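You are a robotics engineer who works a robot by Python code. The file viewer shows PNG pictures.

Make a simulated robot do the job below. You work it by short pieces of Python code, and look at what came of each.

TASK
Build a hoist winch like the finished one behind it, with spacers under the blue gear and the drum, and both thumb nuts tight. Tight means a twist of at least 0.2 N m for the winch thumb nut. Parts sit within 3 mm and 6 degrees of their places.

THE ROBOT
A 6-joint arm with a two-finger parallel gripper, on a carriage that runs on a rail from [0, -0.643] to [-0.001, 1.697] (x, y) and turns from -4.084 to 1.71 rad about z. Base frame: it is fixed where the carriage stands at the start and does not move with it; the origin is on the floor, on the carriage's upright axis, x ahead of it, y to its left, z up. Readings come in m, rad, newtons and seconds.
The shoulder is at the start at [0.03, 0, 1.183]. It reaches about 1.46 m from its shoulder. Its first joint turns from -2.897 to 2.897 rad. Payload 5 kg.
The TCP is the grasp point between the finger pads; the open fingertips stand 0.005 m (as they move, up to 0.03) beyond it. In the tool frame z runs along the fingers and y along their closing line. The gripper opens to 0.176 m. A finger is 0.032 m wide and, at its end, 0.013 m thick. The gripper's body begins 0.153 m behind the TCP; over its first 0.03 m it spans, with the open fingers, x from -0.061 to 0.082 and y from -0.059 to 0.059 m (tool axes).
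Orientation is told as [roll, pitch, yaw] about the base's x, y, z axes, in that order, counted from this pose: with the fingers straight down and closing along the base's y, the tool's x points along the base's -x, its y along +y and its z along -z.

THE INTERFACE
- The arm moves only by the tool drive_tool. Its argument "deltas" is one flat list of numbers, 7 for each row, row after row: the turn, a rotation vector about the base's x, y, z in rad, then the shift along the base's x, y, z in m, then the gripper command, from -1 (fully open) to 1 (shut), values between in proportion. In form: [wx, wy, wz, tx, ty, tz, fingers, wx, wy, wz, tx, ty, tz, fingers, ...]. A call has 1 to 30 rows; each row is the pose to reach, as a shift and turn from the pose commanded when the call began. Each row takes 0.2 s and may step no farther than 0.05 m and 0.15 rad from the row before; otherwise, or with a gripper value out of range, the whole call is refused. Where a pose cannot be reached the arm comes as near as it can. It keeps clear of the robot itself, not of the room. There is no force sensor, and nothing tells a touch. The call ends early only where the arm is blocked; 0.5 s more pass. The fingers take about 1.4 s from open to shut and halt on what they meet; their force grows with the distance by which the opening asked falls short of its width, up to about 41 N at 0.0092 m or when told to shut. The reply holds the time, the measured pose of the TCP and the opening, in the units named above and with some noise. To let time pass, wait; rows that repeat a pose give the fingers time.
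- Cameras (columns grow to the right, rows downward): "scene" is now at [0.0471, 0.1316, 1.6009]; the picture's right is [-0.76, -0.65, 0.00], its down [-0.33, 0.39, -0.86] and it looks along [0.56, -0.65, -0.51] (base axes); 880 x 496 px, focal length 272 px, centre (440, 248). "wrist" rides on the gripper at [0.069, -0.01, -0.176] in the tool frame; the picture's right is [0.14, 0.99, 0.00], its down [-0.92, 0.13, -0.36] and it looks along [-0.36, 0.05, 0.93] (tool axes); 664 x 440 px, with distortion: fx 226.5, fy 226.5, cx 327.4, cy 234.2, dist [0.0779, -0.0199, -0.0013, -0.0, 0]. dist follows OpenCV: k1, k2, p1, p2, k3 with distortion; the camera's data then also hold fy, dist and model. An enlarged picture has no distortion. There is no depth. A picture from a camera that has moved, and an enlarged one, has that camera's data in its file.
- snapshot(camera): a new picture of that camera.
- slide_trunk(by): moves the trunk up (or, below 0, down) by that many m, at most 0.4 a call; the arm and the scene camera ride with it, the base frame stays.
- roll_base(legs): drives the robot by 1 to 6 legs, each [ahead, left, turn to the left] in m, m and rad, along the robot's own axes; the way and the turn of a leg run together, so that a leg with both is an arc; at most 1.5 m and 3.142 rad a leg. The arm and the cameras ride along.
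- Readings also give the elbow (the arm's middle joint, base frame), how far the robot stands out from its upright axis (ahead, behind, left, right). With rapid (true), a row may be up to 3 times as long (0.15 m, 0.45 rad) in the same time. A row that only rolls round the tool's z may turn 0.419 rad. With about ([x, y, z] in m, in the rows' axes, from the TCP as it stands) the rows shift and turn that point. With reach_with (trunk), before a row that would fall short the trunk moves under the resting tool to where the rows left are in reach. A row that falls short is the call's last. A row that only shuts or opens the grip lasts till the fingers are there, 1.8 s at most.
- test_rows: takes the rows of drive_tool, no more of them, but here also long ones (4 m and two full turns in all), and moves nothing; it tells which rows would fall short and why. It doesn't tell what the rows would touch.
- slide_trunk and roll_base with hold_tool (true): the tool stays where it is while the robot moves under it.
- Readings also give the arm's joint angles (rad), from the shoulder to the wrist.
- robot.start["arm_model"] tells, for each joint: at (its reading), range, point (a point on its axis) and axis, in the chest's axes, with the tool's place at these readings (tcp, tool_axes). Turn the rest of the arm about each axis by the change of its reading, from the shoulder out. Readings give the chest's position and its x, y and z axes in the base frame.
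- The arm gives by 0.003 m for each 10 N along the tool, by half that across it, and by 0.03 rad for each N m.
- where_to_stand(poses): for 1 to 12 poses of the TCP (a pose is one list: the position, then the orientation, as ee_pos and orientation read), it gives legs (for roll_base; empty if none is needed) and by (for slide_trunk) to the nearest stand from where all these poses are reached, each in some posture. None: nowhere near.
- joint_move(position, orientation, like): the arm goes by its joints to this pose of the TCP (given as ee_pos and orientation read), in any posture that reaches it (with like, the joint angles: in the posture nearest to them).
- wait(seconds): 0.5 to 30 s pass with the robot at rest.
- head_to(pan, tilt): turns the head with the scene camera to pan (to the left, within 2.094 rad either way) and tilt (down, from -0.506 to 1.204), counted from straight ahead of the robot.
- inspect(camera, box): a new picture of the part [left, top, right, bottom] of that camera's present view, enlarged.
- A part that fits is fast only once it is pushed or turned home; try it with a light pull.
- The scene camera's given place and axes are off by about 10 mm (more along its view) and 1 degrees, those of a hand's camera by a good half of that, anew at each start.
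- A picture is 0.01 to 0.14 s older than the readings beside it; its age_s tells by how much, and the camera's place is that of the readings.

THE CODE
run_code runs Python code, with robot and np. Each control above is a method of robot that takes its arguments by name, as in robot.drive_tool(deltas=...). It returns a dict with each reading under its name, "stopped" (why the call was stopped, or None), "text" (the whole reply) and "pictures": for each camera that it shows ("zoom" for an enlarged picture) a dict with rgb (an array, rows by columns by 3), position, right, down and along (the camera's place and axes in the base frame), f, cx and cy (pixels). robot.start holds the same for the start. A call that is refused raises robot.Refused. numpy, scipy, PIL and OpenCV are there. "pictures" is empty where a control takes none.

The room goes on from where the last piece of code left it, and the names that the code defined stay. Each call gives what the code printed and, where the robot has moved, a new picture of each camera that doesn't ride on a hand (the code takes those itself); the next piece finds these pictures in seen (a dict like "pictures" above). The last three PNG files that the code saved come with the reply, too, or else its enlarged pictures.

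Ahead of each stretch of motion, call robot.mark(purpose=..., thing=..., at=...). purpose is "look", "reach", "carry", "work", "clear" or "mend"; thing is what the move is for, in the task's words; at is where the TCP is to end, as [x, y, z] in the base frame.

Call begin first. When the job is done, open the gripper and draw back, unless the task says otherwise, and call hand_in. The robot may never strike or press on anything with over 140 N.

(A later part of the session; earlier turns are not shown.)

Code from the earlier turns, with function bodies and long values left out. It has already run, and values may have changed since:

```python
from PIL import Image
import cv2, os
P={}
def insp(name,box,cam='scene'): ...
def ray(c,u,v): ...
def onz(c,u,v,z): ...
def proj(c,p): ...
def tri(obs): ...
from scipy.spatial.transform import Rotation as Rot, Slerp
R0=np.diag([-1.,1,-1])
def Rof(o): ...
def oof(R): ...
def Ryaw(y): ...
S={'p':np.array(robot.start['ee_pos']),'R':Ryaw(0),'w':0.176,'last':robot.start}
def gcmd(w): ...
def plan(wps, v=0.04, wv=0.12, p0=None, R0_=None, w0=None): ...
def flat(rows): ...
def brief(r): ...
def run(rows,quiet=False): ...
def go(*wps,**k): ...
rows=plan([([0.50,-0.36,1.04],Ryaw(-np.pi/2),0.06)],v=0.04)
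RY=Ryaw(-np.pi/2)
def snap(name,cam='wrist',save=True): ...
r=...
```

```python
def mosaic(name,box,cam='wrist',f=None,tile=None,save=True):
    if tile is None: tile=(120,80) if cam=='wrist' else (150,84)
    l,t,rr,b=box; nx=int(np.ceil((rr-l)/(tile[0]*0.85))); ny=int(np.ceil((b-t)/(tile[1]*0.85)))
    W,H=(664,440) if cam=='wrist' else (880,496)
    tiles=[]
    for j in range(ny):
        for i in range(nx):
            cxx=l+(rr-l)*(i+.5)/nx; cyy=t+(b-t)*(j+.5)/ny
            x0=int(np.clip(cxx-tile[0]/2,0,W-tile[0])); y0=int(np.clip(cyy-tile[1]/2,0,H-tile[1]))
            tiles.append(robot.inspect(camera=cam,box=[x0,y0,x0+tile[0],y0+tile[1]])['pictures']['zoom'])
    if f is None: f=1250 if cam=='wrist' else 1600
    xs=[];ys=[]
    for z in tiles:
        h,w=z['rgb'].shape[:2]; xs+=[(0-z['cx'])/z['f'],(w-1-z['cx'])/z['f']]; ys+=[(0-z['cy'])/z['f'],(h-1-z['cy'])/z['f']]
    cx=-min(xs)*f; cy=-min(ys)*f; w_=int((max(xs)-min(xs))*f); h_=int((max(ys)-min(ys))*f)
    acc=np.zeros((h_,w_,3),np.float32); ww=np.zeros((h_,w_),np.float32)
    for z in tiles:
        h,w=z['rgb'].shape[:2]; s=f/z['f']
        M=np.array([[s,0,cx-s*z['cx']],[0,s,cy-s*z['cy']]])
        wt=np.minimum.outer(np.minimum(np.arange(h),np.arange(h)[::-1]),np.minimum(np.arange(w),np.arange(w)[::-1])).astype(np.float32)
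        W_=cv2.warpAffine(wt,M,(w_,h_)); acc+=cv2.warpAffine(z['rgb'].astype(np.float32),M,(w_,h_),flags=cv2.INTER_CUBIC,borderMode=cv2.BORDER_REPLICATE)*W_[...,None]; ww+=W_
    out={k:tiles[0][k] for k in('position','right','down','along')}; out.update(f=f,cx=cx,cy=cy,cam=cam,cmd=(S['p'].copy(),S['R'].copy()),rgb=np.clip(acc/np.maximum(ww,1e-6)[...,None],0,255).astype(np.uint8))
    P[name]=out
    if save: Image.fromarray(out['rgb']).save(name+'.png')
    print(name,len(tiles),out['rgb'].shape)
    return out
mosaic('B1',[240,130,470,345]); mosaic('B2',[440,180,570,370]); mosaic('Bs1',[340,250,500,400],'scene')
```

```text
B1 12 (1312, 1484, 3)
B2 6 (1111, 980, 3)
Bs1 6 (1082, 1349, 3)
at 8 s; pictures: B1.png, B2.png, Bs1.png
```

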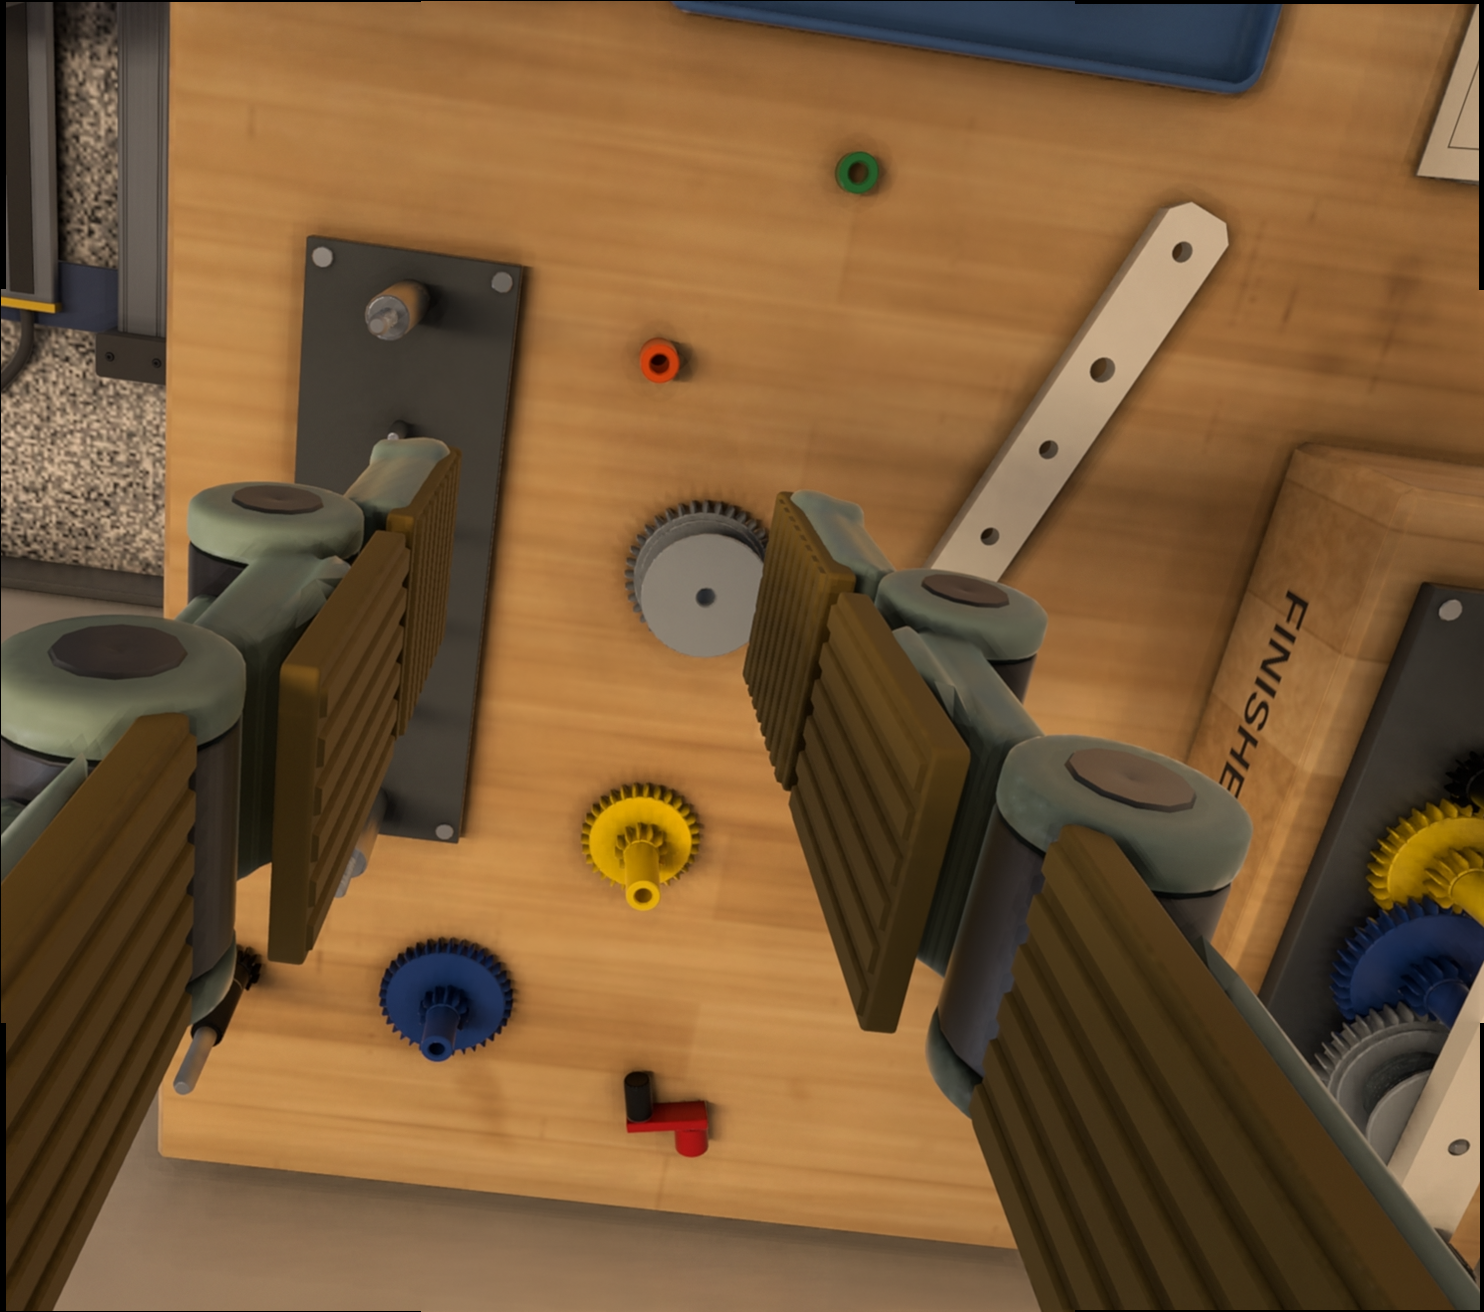

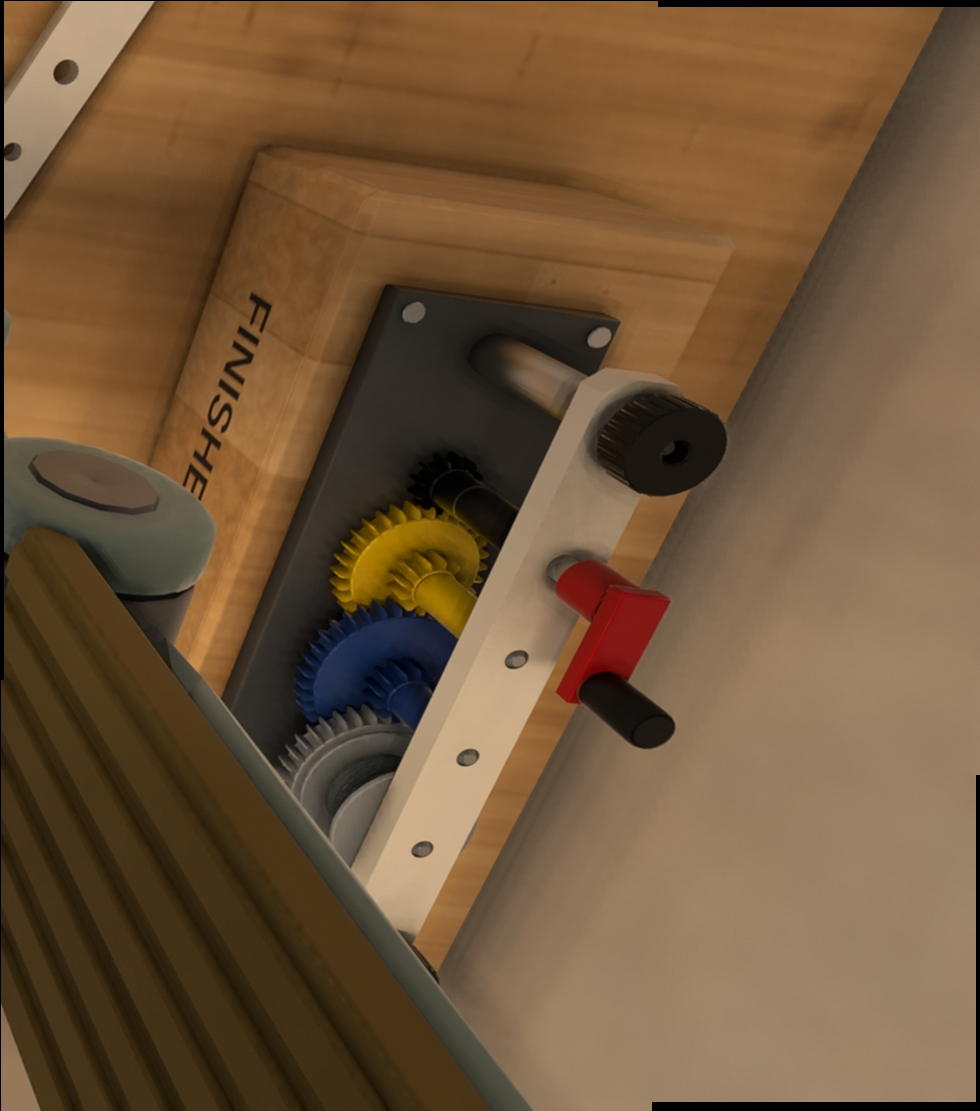

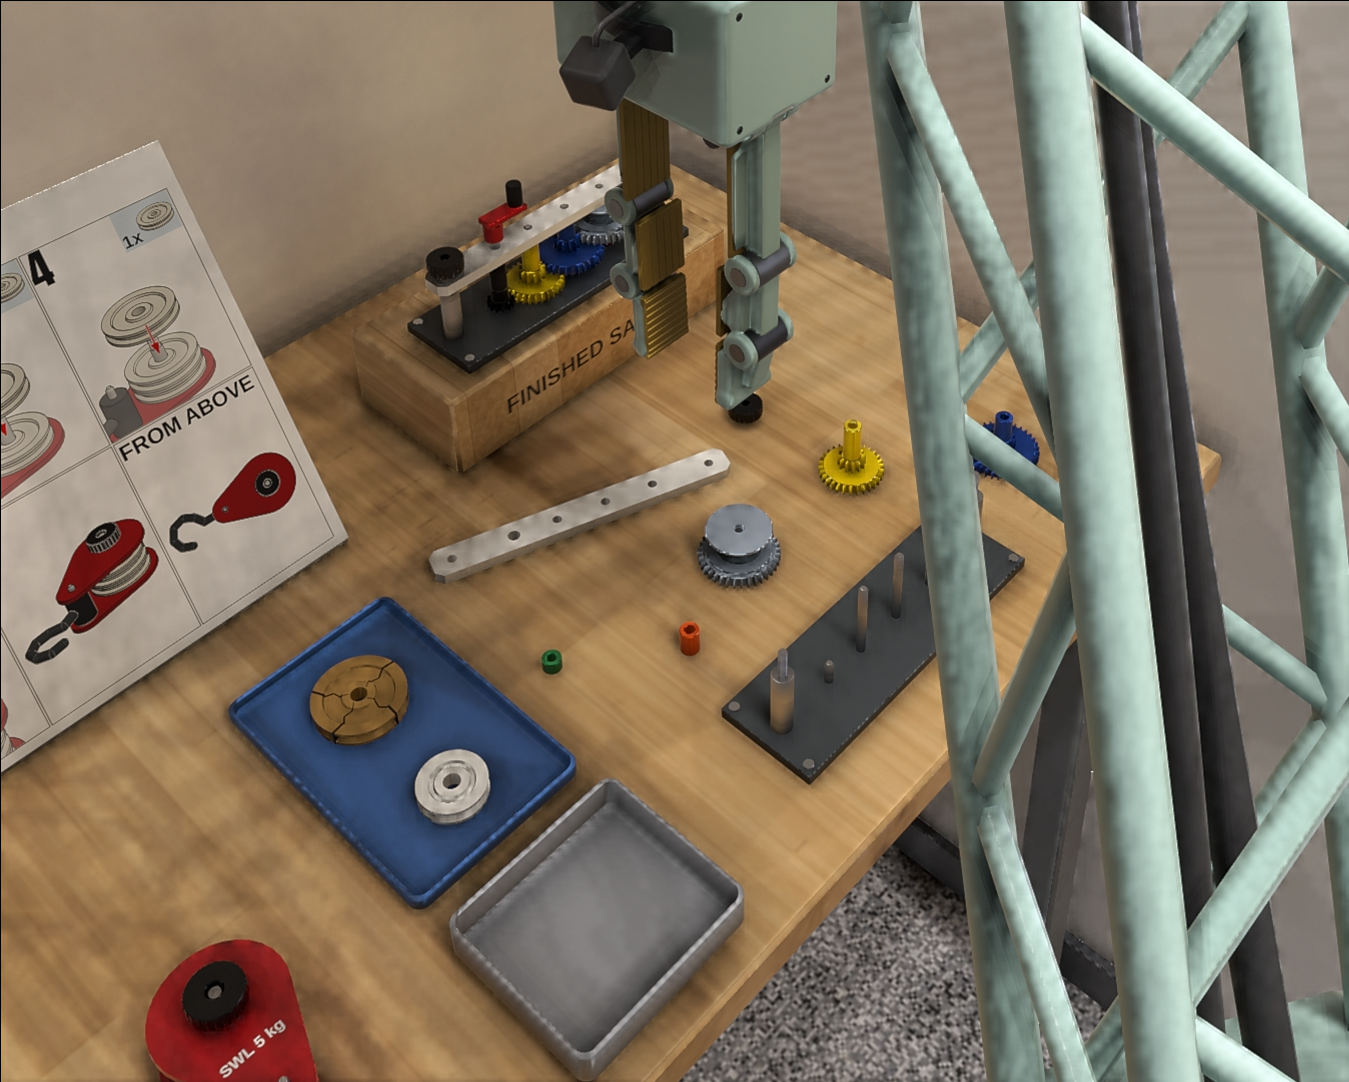

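```python
from scipy.optimize import least_squares
from scipy.ndimage import map_coordinates, gaussian_filter
for k in ('w1','w2','w3','B1','B2'): P[k]['cam']='wrist'
for k in ('z0','sa','sb','sc','Bs1'): P[k]['cam']='scene'
CAL={'wrist':np.zeros(6),'scene':np.zeros(6)}
def cam(n,cal=None):
    c=P[n] if isinstance(n,str) else n; cal=CAL if cal is None else cal
    R=np.stack([c['right'],c['down'],c['along']],1); U,_,Vt=np.linalg.svd(R); R=U@Vt
    k=cal[c['cam']]; return np.array(c['position'])+R@k[3:], R@Rot.from_rotvec(k[:3]).as_matrix(), c['f'],c['cx'],c['cy']
def prj(n,p,cal=None):
    o,R,f,cx,cy=cam(n,cal); q=(np.asarray(p,float)-o)@R; return np.stack([cx+f*q[...,0]/q[...,2],cy+f*q[...,1]/q[...,2]],-1)
def ray(n,u,v):
    o,R,f,cx,cy=cam(n); d=R@np.array([(u-cx)/f,(v-cy)/f,1]); return o,d/np.linalg.norm(d)
def onz(n,u,v,z):
    o,d=ray(n,u,v); return o+d*(z-o[2])/d[2]
def tri(obs):
    A=np.zeros((3,3));b=np.zeros(3);R=[]
    for c,u,v in obs:
        o,d=ray(c,u,v); M=np.eye(3)-np.outer(d,d); A+=M;b+=M@o;R.append((o,M))
    p=np.linalg.solve(A,b); return p,[round(float(np.linalg.norm(M@(p-o)))*1000,2) for o,M in R]
def samp(n,uv,sig=0.7):
    c=P[n]
    if 'g' not in c: c['g']=cv2.GaussianBlur(c['rgb'].astype(np.float32),(0,0),sig)
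    return np.stack([map_coordinates(c['g'][...,i],[uv[...,1],uv[...,0]],order=1,mode='nearest') for i in range(3)],-1)
def fitc(n,c0,r0,tol=0.3,arc=(0,360),ax=None,it=3):
    # circle in a plane (horizontal by default) through c0; returns centre, radius, inlier share, rms
    c=np.array(c0,float); r=r0; th=np.radians(np.linspace(arc[0],arc[1],120,endpoint=False))
    e1,e2=(np.array([1.,0,0]),np.array([0,1.,0])) if ax is None else ax
    D=np.cos(th)[:,None]*e1+np.sin(th)[:,None]*e2
    for k in range(it):
        t=tol*r0/(1+k*0.8); rs=np.linspace(r-t,r+t,61)
        I=samp(n,prj(n,c+D[:,None,:]*rs[None,:,None])); G=np.linalg.norm(I[:,2:]-I[:,:-2],axis=-1); rm=rs[1:-1]
        j=G.argmax(1); g=G.max(1); Wt=np.clip(G-0.7*g[:,None],0,None)*(np.abs(np.arange(59)[None]-j[:,None])<10); re=(Wt*rm).sum(1)/np.maximum(Wt.sum(1),1e-9)
        X=np.stack([np.cos(th)*re,np.sin(th)*re],1); wg=np.sqrt(np.minimum(g/np.median(g),1))
        s=least_squares(lambda a:wg*(np.linalg.norm(X-a[:2],axis=1)-a[2])/(0.03*r0),[0,0,r],loss='cauchy')
        c=c+s.x[0]*e1+s.x[1]*e2; r=s.x[2]
    res=np.abs(s.fun); return c,r,float((res<1.5).mean())
def crop(n,uv,half=40,sc=3,marks=(),circles=(),gain=1):
    u,v=uv; M=np.array([[sc,0,(half-u)*sc],[0,sc,(half-v)*sc]],float)
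    im=cv2.warpAffine(P[n]['rgb'],M,(2*half*sc,2*half*sc),flags=cv2.INTER_CUBIC)
    if gain!=1: im=(255*(im/255.)**(1/gain)).astype(np.uint8)
    for m in marks:
        q=M@np.r_[prj(n,m),1]; cv2.drawMarker(im,(int(round(q[0])),int(round(q[1]))),(0,255,255),cv2.MARKER_CROSS,9,1)
    for c,r in circles:
        th=np.linspace(0,2*np.pi,36,endpoint=False); q=prj(n,c+r*np.stack([np.cos(th),np.sin(th),0*th],1))@M[:,:2].T+M[:,2]
        for a in q: cv2.circle(im,(int(round(a[0])),int(round(a[1]))),0,(0,255,0),-1)
    return im
def sheet(ims,name,cols=6):
    h=max(i.shape[0] for i in ims); w=max(i.shape[1] for i in ims); rows=-(-len(ims)//cols); o=np.zeros((rows*h,min(cols,len(ims))*w,3),np.uint8)
    for k,i in enumerate(ims): o[k//cols*h:k//cols*h+i.shape[0],k%cols*w:k%cols*w+i.shape[1]]=i
    Image.fromarray(o).save(name+'.png')
FE={ # name: (z, r, obs)
'scrFL':(.795,.003,[('sb',379,418),('w1',529,146),('B1',322,257),('Bs1',809,764)]),
'scrBL':(.795,.003,[('sb',295,372),('w1',524,209),('B1',501,282),('Bs1',734,706)]),
'scrFR':(.795,.003,[('sb',542,253),('w3',394,134),('Bs1',1014,558)]),
'scrBR':(.795,.003,[('B1',444,832)]),
'yel':(.83,.0028,[('sb',369,130),('w3',384,378),('B1',643,894),('Bs1',852,424)]),
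'blue':(.82,.0028,[('sb',517,125),('w3',223,249),('B1',436,1048),('Bs1',1004,416)]),
'drum':(.815,.0028,[('sb',270,221),('w3',594,384),('B1',705,597),('Bs1',738,528)]),
'or':(.805,.0028,[('sb',238,306),('w1',496,268),('B1',659,361),('Bs1',690,628)]),
'gr':(.797,.003,[('sb',105,331),('w1',574,319),('B1',858,173),('Bs1',552,656)]),
'b0':(.795,.003,[('sc',197,252),('w1',552,411),('B1',1181,252),('Bs1',451,558)]),
'b1':(.795,.0038,[('sc',263,230),('w1',507,394),('B1',1102,369),('Bs1',514,535)]),
'b2':(.795,.003,[('sc',309,214),('w1',475,382),('B1',1048,449),('Bs1',557,519)]),
'b3':(.795,.003,[('sc',360,197),('w1',437,368),('B1',990,536),('Bs1',605,501)]),
'b4':(.795,.003,[('sc',411,180),('w1',399,353),('Bs1',652,484)]),
'b5':(.795,.003,[('sc',471,160),('w1',351,335),('Bs1',709,463)]),
'sFL':(.85,.003,[('sa',371,307),('w2',489,262),('B2',413,312),('Bs1',469,357)]),
'sBL':(.85,.003,[('sa',292,269),('w2',487,330),('B2',599,337),('Bs1',418,325)]),
's2':(.90,.003,[('sa',430,148),('w2',293,393),('B2',516,659),('Bs1',527,227)]),
's3':(.90,.003,[('sa',470,126),('w2',223,386),('B2',467,758),('Bs1',564,206)]),
's4':(.90,.003,[('sa',509,104),('w2',153,380),('B2',422,849),('Bs1',598,186)]),
}
OBS={}; ims=[]
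for k,(z,r,ob) in FE.items():
    for n,u,v in ob:
        c,rr,q=fitc(n,onz(n,u,v,z),r,tol=0.4); uv=prj(n,c)
        if np.hypot(*(uv-[u,v]))>2 or q<0.5: uv=np.array([u,v],float); good=False
        else: good=True
        OBS.setdefault(k,[]).append((n,uv[0],uv[1]))
        im=crop(n,uv,16,4,marks=[onz(n,*uv,z)],circles=[(c,rr)]); cv2.putText(im,f'{k} {n} {rr*1e3:.1f}{"" if good else "!"}',(0,10),0,.35,(255,255,255)); ims.append(im)
sheet(ims,'fits',12)
def BA(OBS,sig={'wrist':0.5,'scene':0.8},verbose=True):
    keys=[k for k in OBS if len(OBS[k])>1]; X0=np.array([tri(OBS[k])[0] for k in keys])
    def res(x):
        cal={'wrist':x[:6],'scene':x[6:12]}; X=x[12:].reshape(-1,3); out=[]; cc={}
        for k,p in zip(keys,X):
            for n,u,v in OBS[k]:
                if n not in cc: cc[n]=cam(n,cal)
                o,R,f,cx,cy=cc[n]; q=(p-o)@R; s=sig[P[n]['cam']]*max(1,f/1400)
                out+=[(cx+f*q[0]/q[2]-u)/s,(cy+f*q[1]/q[2]-v)/s]
        return np.r_[out,x[:3]/.01,x[3:6]/.005,x[6:9]/.017,x[9:12]/.012]
    s=least_squares(res,np.r_[CAL['wrist'],CAL['scene'],X0.ravel()],loss='soft_l1',x_scale=1e-3)
    CAL['wrist']=s.x[:6];CAL['scene']=s.x[6:12]; X=dict(zip(keys,s.x[12:].reshape(-1,3)))
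    sd=np.sqrt(np.diag(np.linalg.inv(s.jac.T@s.jac)))
    print('wrist',s.x[:6]*1e3,'sd',sd[:6]*1e3);print('scene',s.x[6:12]*1e3,'sd',sd[6:12]*1e3,'rms',np.sqrt(np.mean(s.fun**2)))
    if verbose:
        for k in keys: print(k,X[k],[(n,round(float(np.linalg.norm(prj(n,X[k])-[u,v])),1)) for n,u,v in OBS[k]])
    return X
X=BA(OBS)
```

```text
wrist [-4.3829 -7.643   0.8666  0.343   6.478   2.4598] sd [0.9545 1.3469 1.9096 0.895  2.3021 5.2839]
scene [ -9.5873  -7.1514 -12.2344  -2.4135   2.1574 -23.1284] sd [2.5675 2.113  1.7451 2.2358 5.4259 3.3156] rms 0.6510925663339742
scrFL [ 0.4212 -0.6661  0.7802] [('sb', 1.2), ('w1', 0.7), ('B1', 0.1), ('Bs1', 0.2)]
scrBL [ 0.4815 -0.666   0.7807] [('sb', 1.1), ('w1', 0.4), ('B1', 0.1), ('Bs1', 0.2)]
scrFR [ 0.4213 -0.8783  0.7804] [('sb', 0.5), ('w3', 0.3), ('Bs1', 1.2)]
yel [ 0.5592 -0.8731  0.8176] [('sb', 0.6), ('w3', 0.2), ('B1', 0.1), ('Bs1', 1.3)]
blue [ 0.4892 -0.9612  0.8084] [('sb', 0.7), ('w3', 0.2), ('B1', 0.0), ('Bs1', 0.2)]
drum [ 0.5649 -0.7602  0.8002] [('sb', 0.4), ('w3', 0.1), ('B1', 0.2), ('Bs1', 0.7)]
or [ 0.537  -0.6834  0.7898] [('sb', 1.1), ('w1', 0.5), ('B1', 0.3), ('Bs1', 0.8)]
gr [ 0.5922 -0.6161  0.7806] [('sb', 1.0), ('w1', 0.7), ('B1', 0.0), ('Bs1', 1.0)]
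b0 [ 0.7041 -0.6257  0.7798] [('sc', 0.4), ('w1', 0.4), ('B1', 0.1), ('Bs1', 0.1)]
b1 [ 0.6889 -0.667   0.7797] [('sc', 0.3), ('w1', 0.1), ('B1', 0.1), ('Bs1', 0.3)]
b2 [ 0.6778 -0.6964  0.7801] [('sc', 0.2), ('w1', 0.3), ('B1', 0.1), ('Bs1', 0.1)]
b3 [ 0.6653 -0.7301  0.7802] [('sc', 0.7), ('w1', 0.2), ('B1', 0.1), ('Bs1', 0.2)]
b4 [ 0.6527 -0.7637  0.7799] [('sc', 0.2), ('w1', 0.0), ('Bs1', 0.3)]
b5 [ 0.6371 -0.8052  0.7801] [('sc', 0.9), ('w1', 0.2), ('Bs1', 0.9)]
sFL [ 0.7858 -0.7158  0.8515] [('sa', 0.4), ('w2', 0.1), ('B2', 0.1), ('Bs1', 0.6)]
sBL [ 0.8464 -0.716   0.8508] [('sa', 0.7), ('w2', 0.9), ('B2', 0.4), ('Bs1', 5.0)]
s2 [ 0.816  -0.8013  0.9053] [('sa', 0.5), ('w2', 0.2), ('B2', 0.1), ('Bs1', 0.5)]
s3 [ 0.8165 -0.8376  0.9048] [('sa', 0.9), ('w2', 0.2), ('B2', 0.2), ('Bs1', 0.3)]
s4 [ 0.8162 -0.8734  0.9051] [('sa', 1.6), ('w2', 0.1), ('B2', 0.0), ('Bs1', 0.8)]
at 8 s; pictures: fits.png
```

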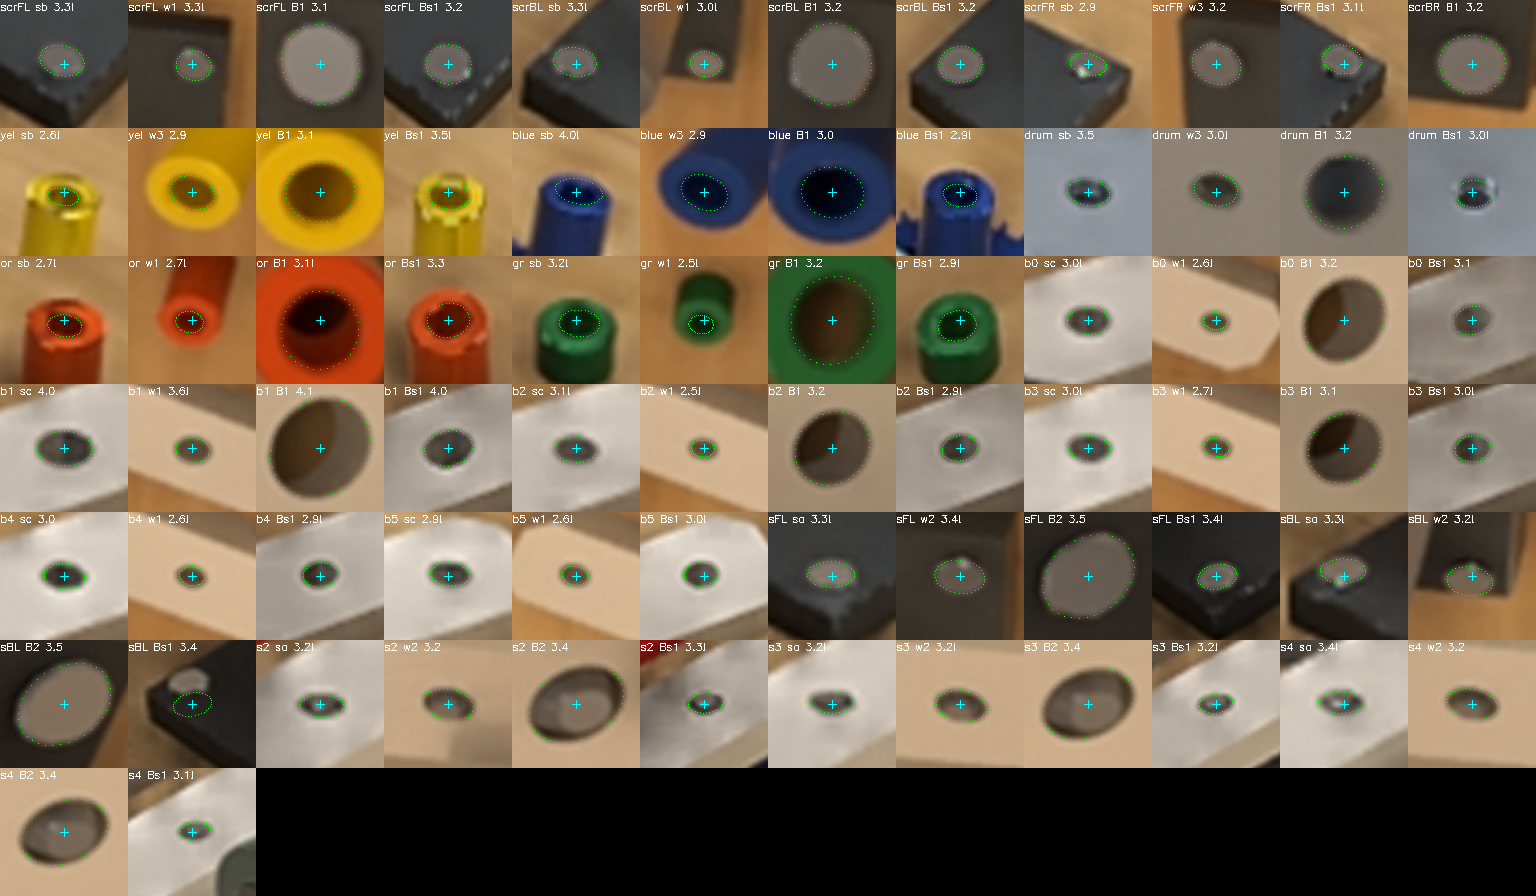

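```python
OBS['sBL']=[o for o in OBS['sBL'] if o[0]!='Bs1']
def refit(OBS,X,FE):
    for k in X:
        if k not in FE: continue
        new=[]
        for n,u,v in OBS[k]:
            c,rr,q=fitc(n,onz(n,u,v,X[k][2]),FE[k][1],tol=0.35); uv=prj(n,c)
            new.append((n,*uv) if np.hypot(*(uv-[u,v]))<2.8 else (n,u,v))
        OBS[k]=new
refit(OBS,X,FE); X=BA(OBS,verbose=False)
def view(n,box,sc=3,name='v',grid=20,marks=(),circles=(),gain=1,segs=()):
    l,t,r,b=box; M=np.array([[sc,0,-l*sc],[0,sc,-t*sc]],float)
    im=cv2.warpAffine(P[n]['rgb'],M,(int((r-l)*sc),int((b-t)*sc)),flags=cv2.INTER_CUBIC)
    if gain!=1: im=(255*(im/255.)**(1/gain)).astype(np.uint8)
    if grid:
        for x in range(int(np.ceil(l/grid))*grid,int(r),grid):
            cv2.line(im,(int((x-l)*sc),0),(int((x-l)*sc),8),(255,255,255)); cv2.putText(im,str(x),(int((x-l)*sc)-10,20),0,.35,(255,255,255))
        for y in range(int(np.ceil(t/grid))*grid,int(b),grid):
            cv2.line(im,(0,int((y-t)*sc)),(8,int((y-t)*sc)),(255,255,255)); cv2.putText(im,str(y),(10,int((y-t)*sc)+4),0,.35,(255,255,255))
    T=lambda p:(prj(n,p)-[l,t])*sc
    for m in marks:
        q=T(m); cv2.drawMarker(im,(int(round(q[0])),int(round(q[1]))),(0,255,255),cv2.MARKER_CROSS,11,1)
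    for c,rr in circles:
        th=np.linspace(0,2*np.pi,48,endpoint=False)
        for a in T(np.array(c)+rr*np.stack([np.cos(th),np.sin(th),0*th],1)): cv2.circle(im,(int(round(a[0])),int(round(a[1]))),0,(0,255,0),-1)
    for a,b_ in segs:
        a=T(a);b_=T(b_); cv2.line(im,tuple(int(round(x*16)) for x in a),tuple(int(round(x*16)) for x in b_),(255,0,255),1,cv2.LINE_AA,4)
    if name: Image.fromarray(im).save(name+'.png')
    return im
view('B1',[340,410,900,810],2.5,'v1',gain=1.4); view('Bs1',[590,180,820,440],4,'v2',gain=1.3)
# tool pose from the wrist camera's data
Rt0=np.array(robot.start['arm_model']['tool_axes']).T; pt0=np.array([0.0948,-0.5986,1.1359])
c=P['w1']; Rc0=np.stack([c['right'],c['down'],c['along']],1); RM=Rt0.T@Rc0; tM=Rt0.T@(c['position']-pt0)
def tool(n):
    c=P[n] if isinstance(n,str) else n; Rc=np.stack([c['right'],c['down'],c['along']],1); R=Rc@RM.T; U,_,Vt=np.linalg.svd(R);R=U@Vt; return c['position']-R@tM,R
print(tM,tool('B1')[0],oof(tool('B1')[1]))
```

```text
wrist [-3.892  -8.0778  0.2709  0.7254  6.3851  2.7088] sd [0.8813 1.2566 1.6712 0.8489 2.2893 5.3922]
scene [-10.9912  -7.0683 -13.1994  -2.9456   0.9677 -22.7652] sd [2.3171 2.0471 1.6685 2.2149 5.4132 3.2862] rms 0.30385503653322465
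[ 0.0693 -0.0094 -0.1765] [ 0.518  -0.6828  1.0374] [ 0.0016  0.0003 -1.5699]
at 8 s; pictures: v1.png, v2.png
```

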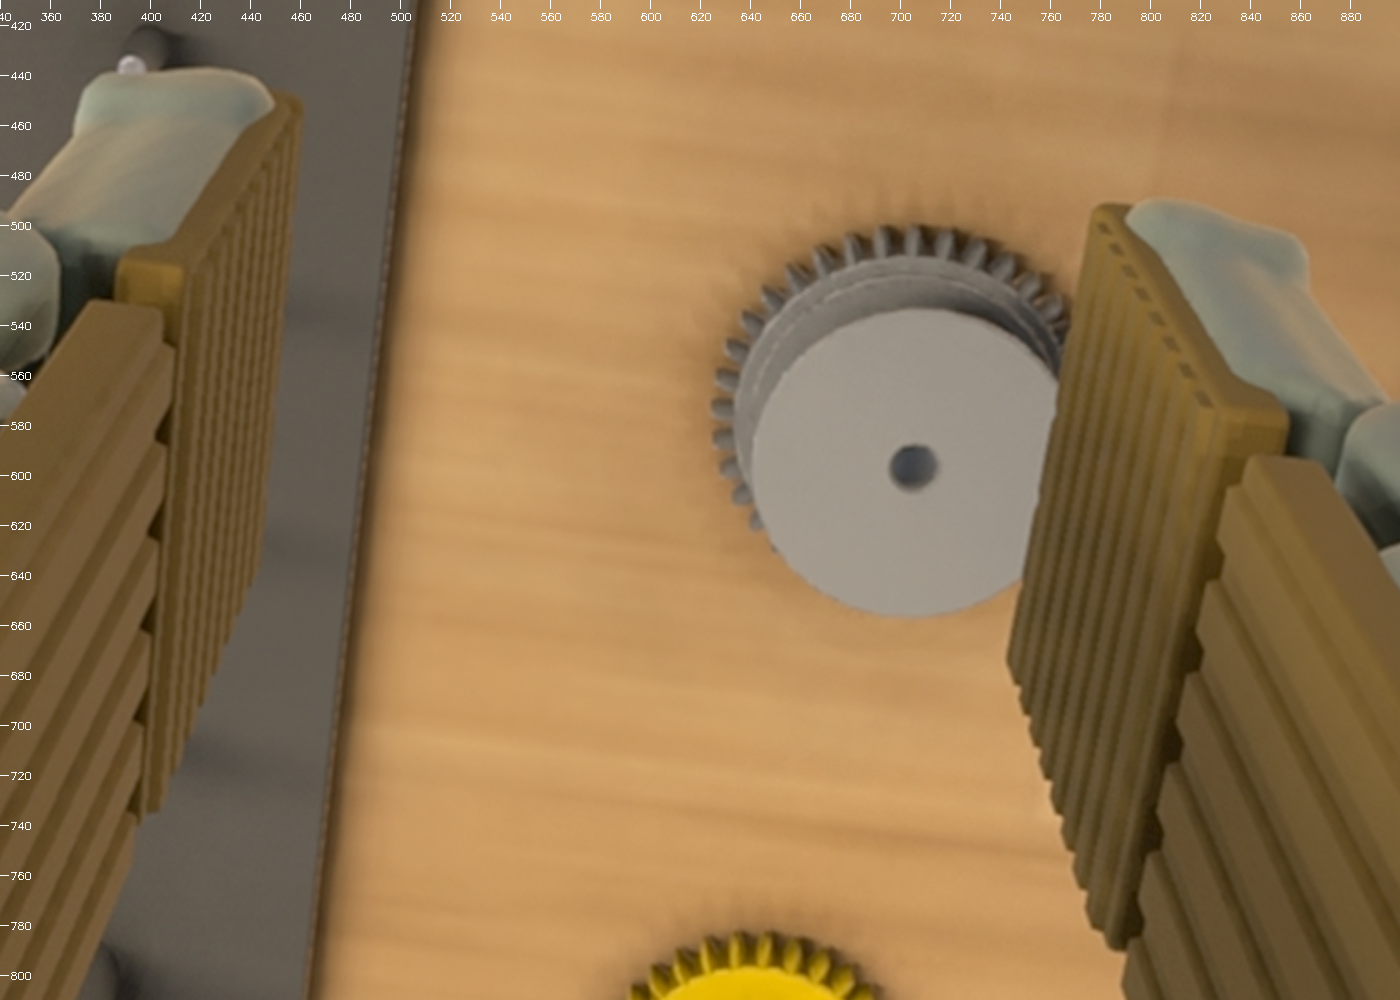

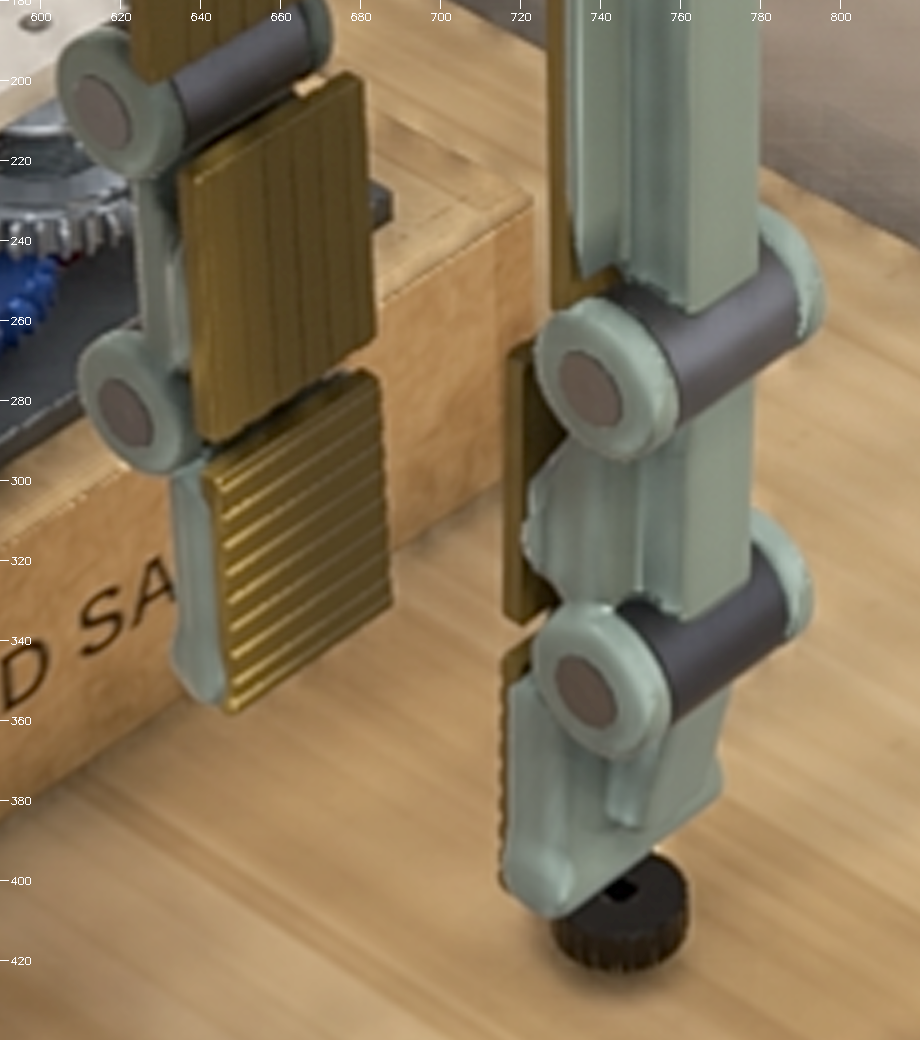

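```python
pt,Rt=tool('B1'); tl=lambda p:(Rt.T@(p-pt))*1000
for ob in [[('B1',776.5,493),('Bs1',648.5,358)],[('B1',742.5,676),('Bs1',688,331)],[('B1',829,578),('Bs1',644.5,299)],[('B1',785,789),('Bs1',684.5,275)],[('B1',461,451),('Bs1',715.5,401)],[('B1',413,516),('Bs1',715.5,345)],
  [('B1',965,590),('Bs1',621,285)],[('B1',277,498),('Bs1',736,352.5)],[('B1',1131,779),('Bs1',615.5,208)],[('B1',117,651),('Bs1',737.5,277.5)]]:
    p,e=tri(ob); print(tl(p),e)
def ontoolz(n,u,v,z):
    pt,Rt=tool(n); o,d=ray(n,u,v); o=Rt.T@(o-pt); d=Rt.T@d; return (o+d*(z-o[2])/d[2])*1000
for z in (0.026,0.029):
    print(z,[ontoolz('B1',u,v,z) for u,v in [(776.5,493),(742.5,676),(461,451),(443.5,640)]])
for k in ('scrFL','scrBL','scrFR','yel','blue','drum','or','gr','b0','b1','b2','b3','b4','b5','sFL','s2','s3','s4'): print(k,X[k])
F2={'studL':[('sb',356,305),('w1',499,233),('Bs1',783,652),('B1',380,325)],'studR':[('sb',510,163),('w3',357,256)],
'ax1':[('sb',418,259),('w3',594,267),('Bs1',863,589)],'ax2':[('sb',446,232),('w3',525,260),('Bs1',899,556)],'ax3':[('sb',474,207),('w3',455,252)],'stub':[('sb',384,332),('w1',454,182),('B1',392.5,437),('Bs1',829,663)],
'pin':[('sb',642,131),('w3',159,152),('B1',183,1085)],'nut1':[('sb',245,119),('w1',281,348)],'nut2':[('sb',229,62),('w1',220,386),('Bs1',745,402)],
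'snut':[('sa',343,176),('B2',676,452),('Bs1',444,257)]}
for k,v in F2.items(): print(k,*tri(v))
print('table',tri([('B1',308,236),('Bs1',810,775)]),tri([('sb',381,435),('Bs1',810,783)]))
```

```text
[16.0253 25.7418 16.256 ] [0.16, 0.16]
[-15.8783  26.1881  17.0183] [0.04, 0.04]
[ 15.6178  27.2949 -24.3736] [0.32, 0.32]
[-16.3224  28.1943 -21.7632] [0.19, 0.19]
[ 15.2657 -24.5965  18.0647] [0.4, 0.4]
[ 15.9661 -26.3084 -22.56  ] [0.3, 0.3]
[ 16.851   44.3791 -25.7541] [0.32, 0.32]
[ 17.4428 -42.4305 -27.5922] [0.33, 0.33]
[ 16.9945  45.2065 -77.2435] [0.48, 0.48]
[ 17.0507 -43.903  -77.1196] [0.2, 0.2]
0.026 [array([13.8036, 27.5371, 26.    ]), array([-19.4868,  27.7829,  26.    ]), array([ 13.701 , -25.0597,  26.    ]), array([-19.9315, -24.9046,  26.    ])]
0.029 [array([13.0806, 28.0602, 29.    ]), array([-20.7035,  28.3097,  29.    ]), array([ 12.9765, -25.3166,  29.    ]), array([-21.1549, -25.1592,  29.    ])]
scrFL [ 0.4213 -0.6659  0.78  ]
scrBL [ 0.4816 -0.6658  0.7802]
scrFR [ 0.4215 -0.8784  0.7798]
yel [ 0.5594 -0.8731  0.8169]
blue [ 0.4894 -0.9612  0.8077]
drum [ 0.5651 -0.7603  0.7991]
or [ 0.5373 -0.684   0.7889]
gr [ 0.5923 -0.6158  0.7802]
b0 [ 0.7044 -0.6254  0.7791]
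b1 [ 0.6891 -0.6667  0.7792]
b2 [ 0.6781 -0.6962  0.7793]
b3 [ 0.6656 -0.73    0.7792]
b4 [ 0.653  -0.7638  0.7791]
b5 [ 0.6378 -0.8055  0.779 ]
sFL [ 0.7862 -0.7156  0.8507]
s2 [ 0.8163 -0.8011  0.9047]
s3 [ 0.8164 -0.837   0.9046]
s4 [ 0.8165 -0.8731  0.9045]
studL [ 0.4515 -0.6758  0.8443] [0.45, 0.82, 0.74, 0.67]
studR [ 0.4511 -0.8677  0.8446] [0.48, 0.48]
ax1 [ 0.4512 -0.7514  0.8336] [0.64, 0.8, 0.17]
ax2 [ 0.4513 -0.787   0.8338] [0.84, 0.65, 0.27]
ax3 [ 0.4515 -0.8232  0.8333] [0.48, 0.48]
stub [ 0.4514 -0.7197  0.7946] [0.29, 0.07, 0.12, 0.27]
pin [ 0.4004 -0.9591  0.8459] [0.87, 0.68, 0.26]
nut1 [ 0.6557 -0.8636  0.7854] [0.91, 0.91]
nut2 [ 0.6829 -0.8941  0.7918] [16.9, 17.83, 31.2]
snut [ 0.8158 -0.7252  0.9197] [0.23, 0.14, 0.15]
table (array([ 0.416 , -0.6605,  0.7794]), [0.56, 0.56]) (array([ 0.415 , -0.6603,  0.7733]), [0.01, 0.01])
at 8 s; pictures: none, as the robot has not moved
```

```python
def tp(show=True):
    z=robot.snapshot(camera='wrist')['pictures']['wrist']; p,R=tool(z)
    if show: print('tool',p,oof(R),'vs cmd mm',(p-S['p'])*1000,'mrad',Rot.from_matrix(R@S['R'].T).as_rotvec()*1000)
    return p,R
S['p'],S['R']=tp()
robot.mark(purpose='reach',thing='orange spacer',at=[0.537,-0.684,0.793])
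go(([0.537,-0.684,0.90],RY,0.036),([0.537,-0.684,0.86],RY,0.036,0.02)); tp()
mosaic('C1',[200,110,480,345]); mosaic('Cs1',[400,290,480,370],'scene')
```

```text
tool [ 0.518  -0.6828  1.0374] [ 0.0016  0.0003 -1.5699] vs cmd mm [-1.0387  1.837  -1.1949] mrad [-1.7389  1.3817 -0.8504]
t 9.2 pos [0.5373, -0.683, 0.8588] ori [-0.002, -0.001, -1.57] w 0.0356 q [0.576, 0.721, 0.0, 2.204, -0.003, 0.216, 0.997] trunk [-0.15, 0.2] stop None
  err mm [ 0.3  1.  -1.2] mrad [-1.0008  1.9996  0.7953]
tool [ 0.5392 -0.6837  0.8584] [-0.0021 -0.     -1.5701] vs cmd mm [ 2.1929  0.2861 -1.6106] mrad [-0.0111  2.0842  0.7215]
C1 12 (1387, 1666, 3)
Cs1 2 (730, 879, 3)
at 9 s; pictures: scene, C1.png, Cs1.png
```

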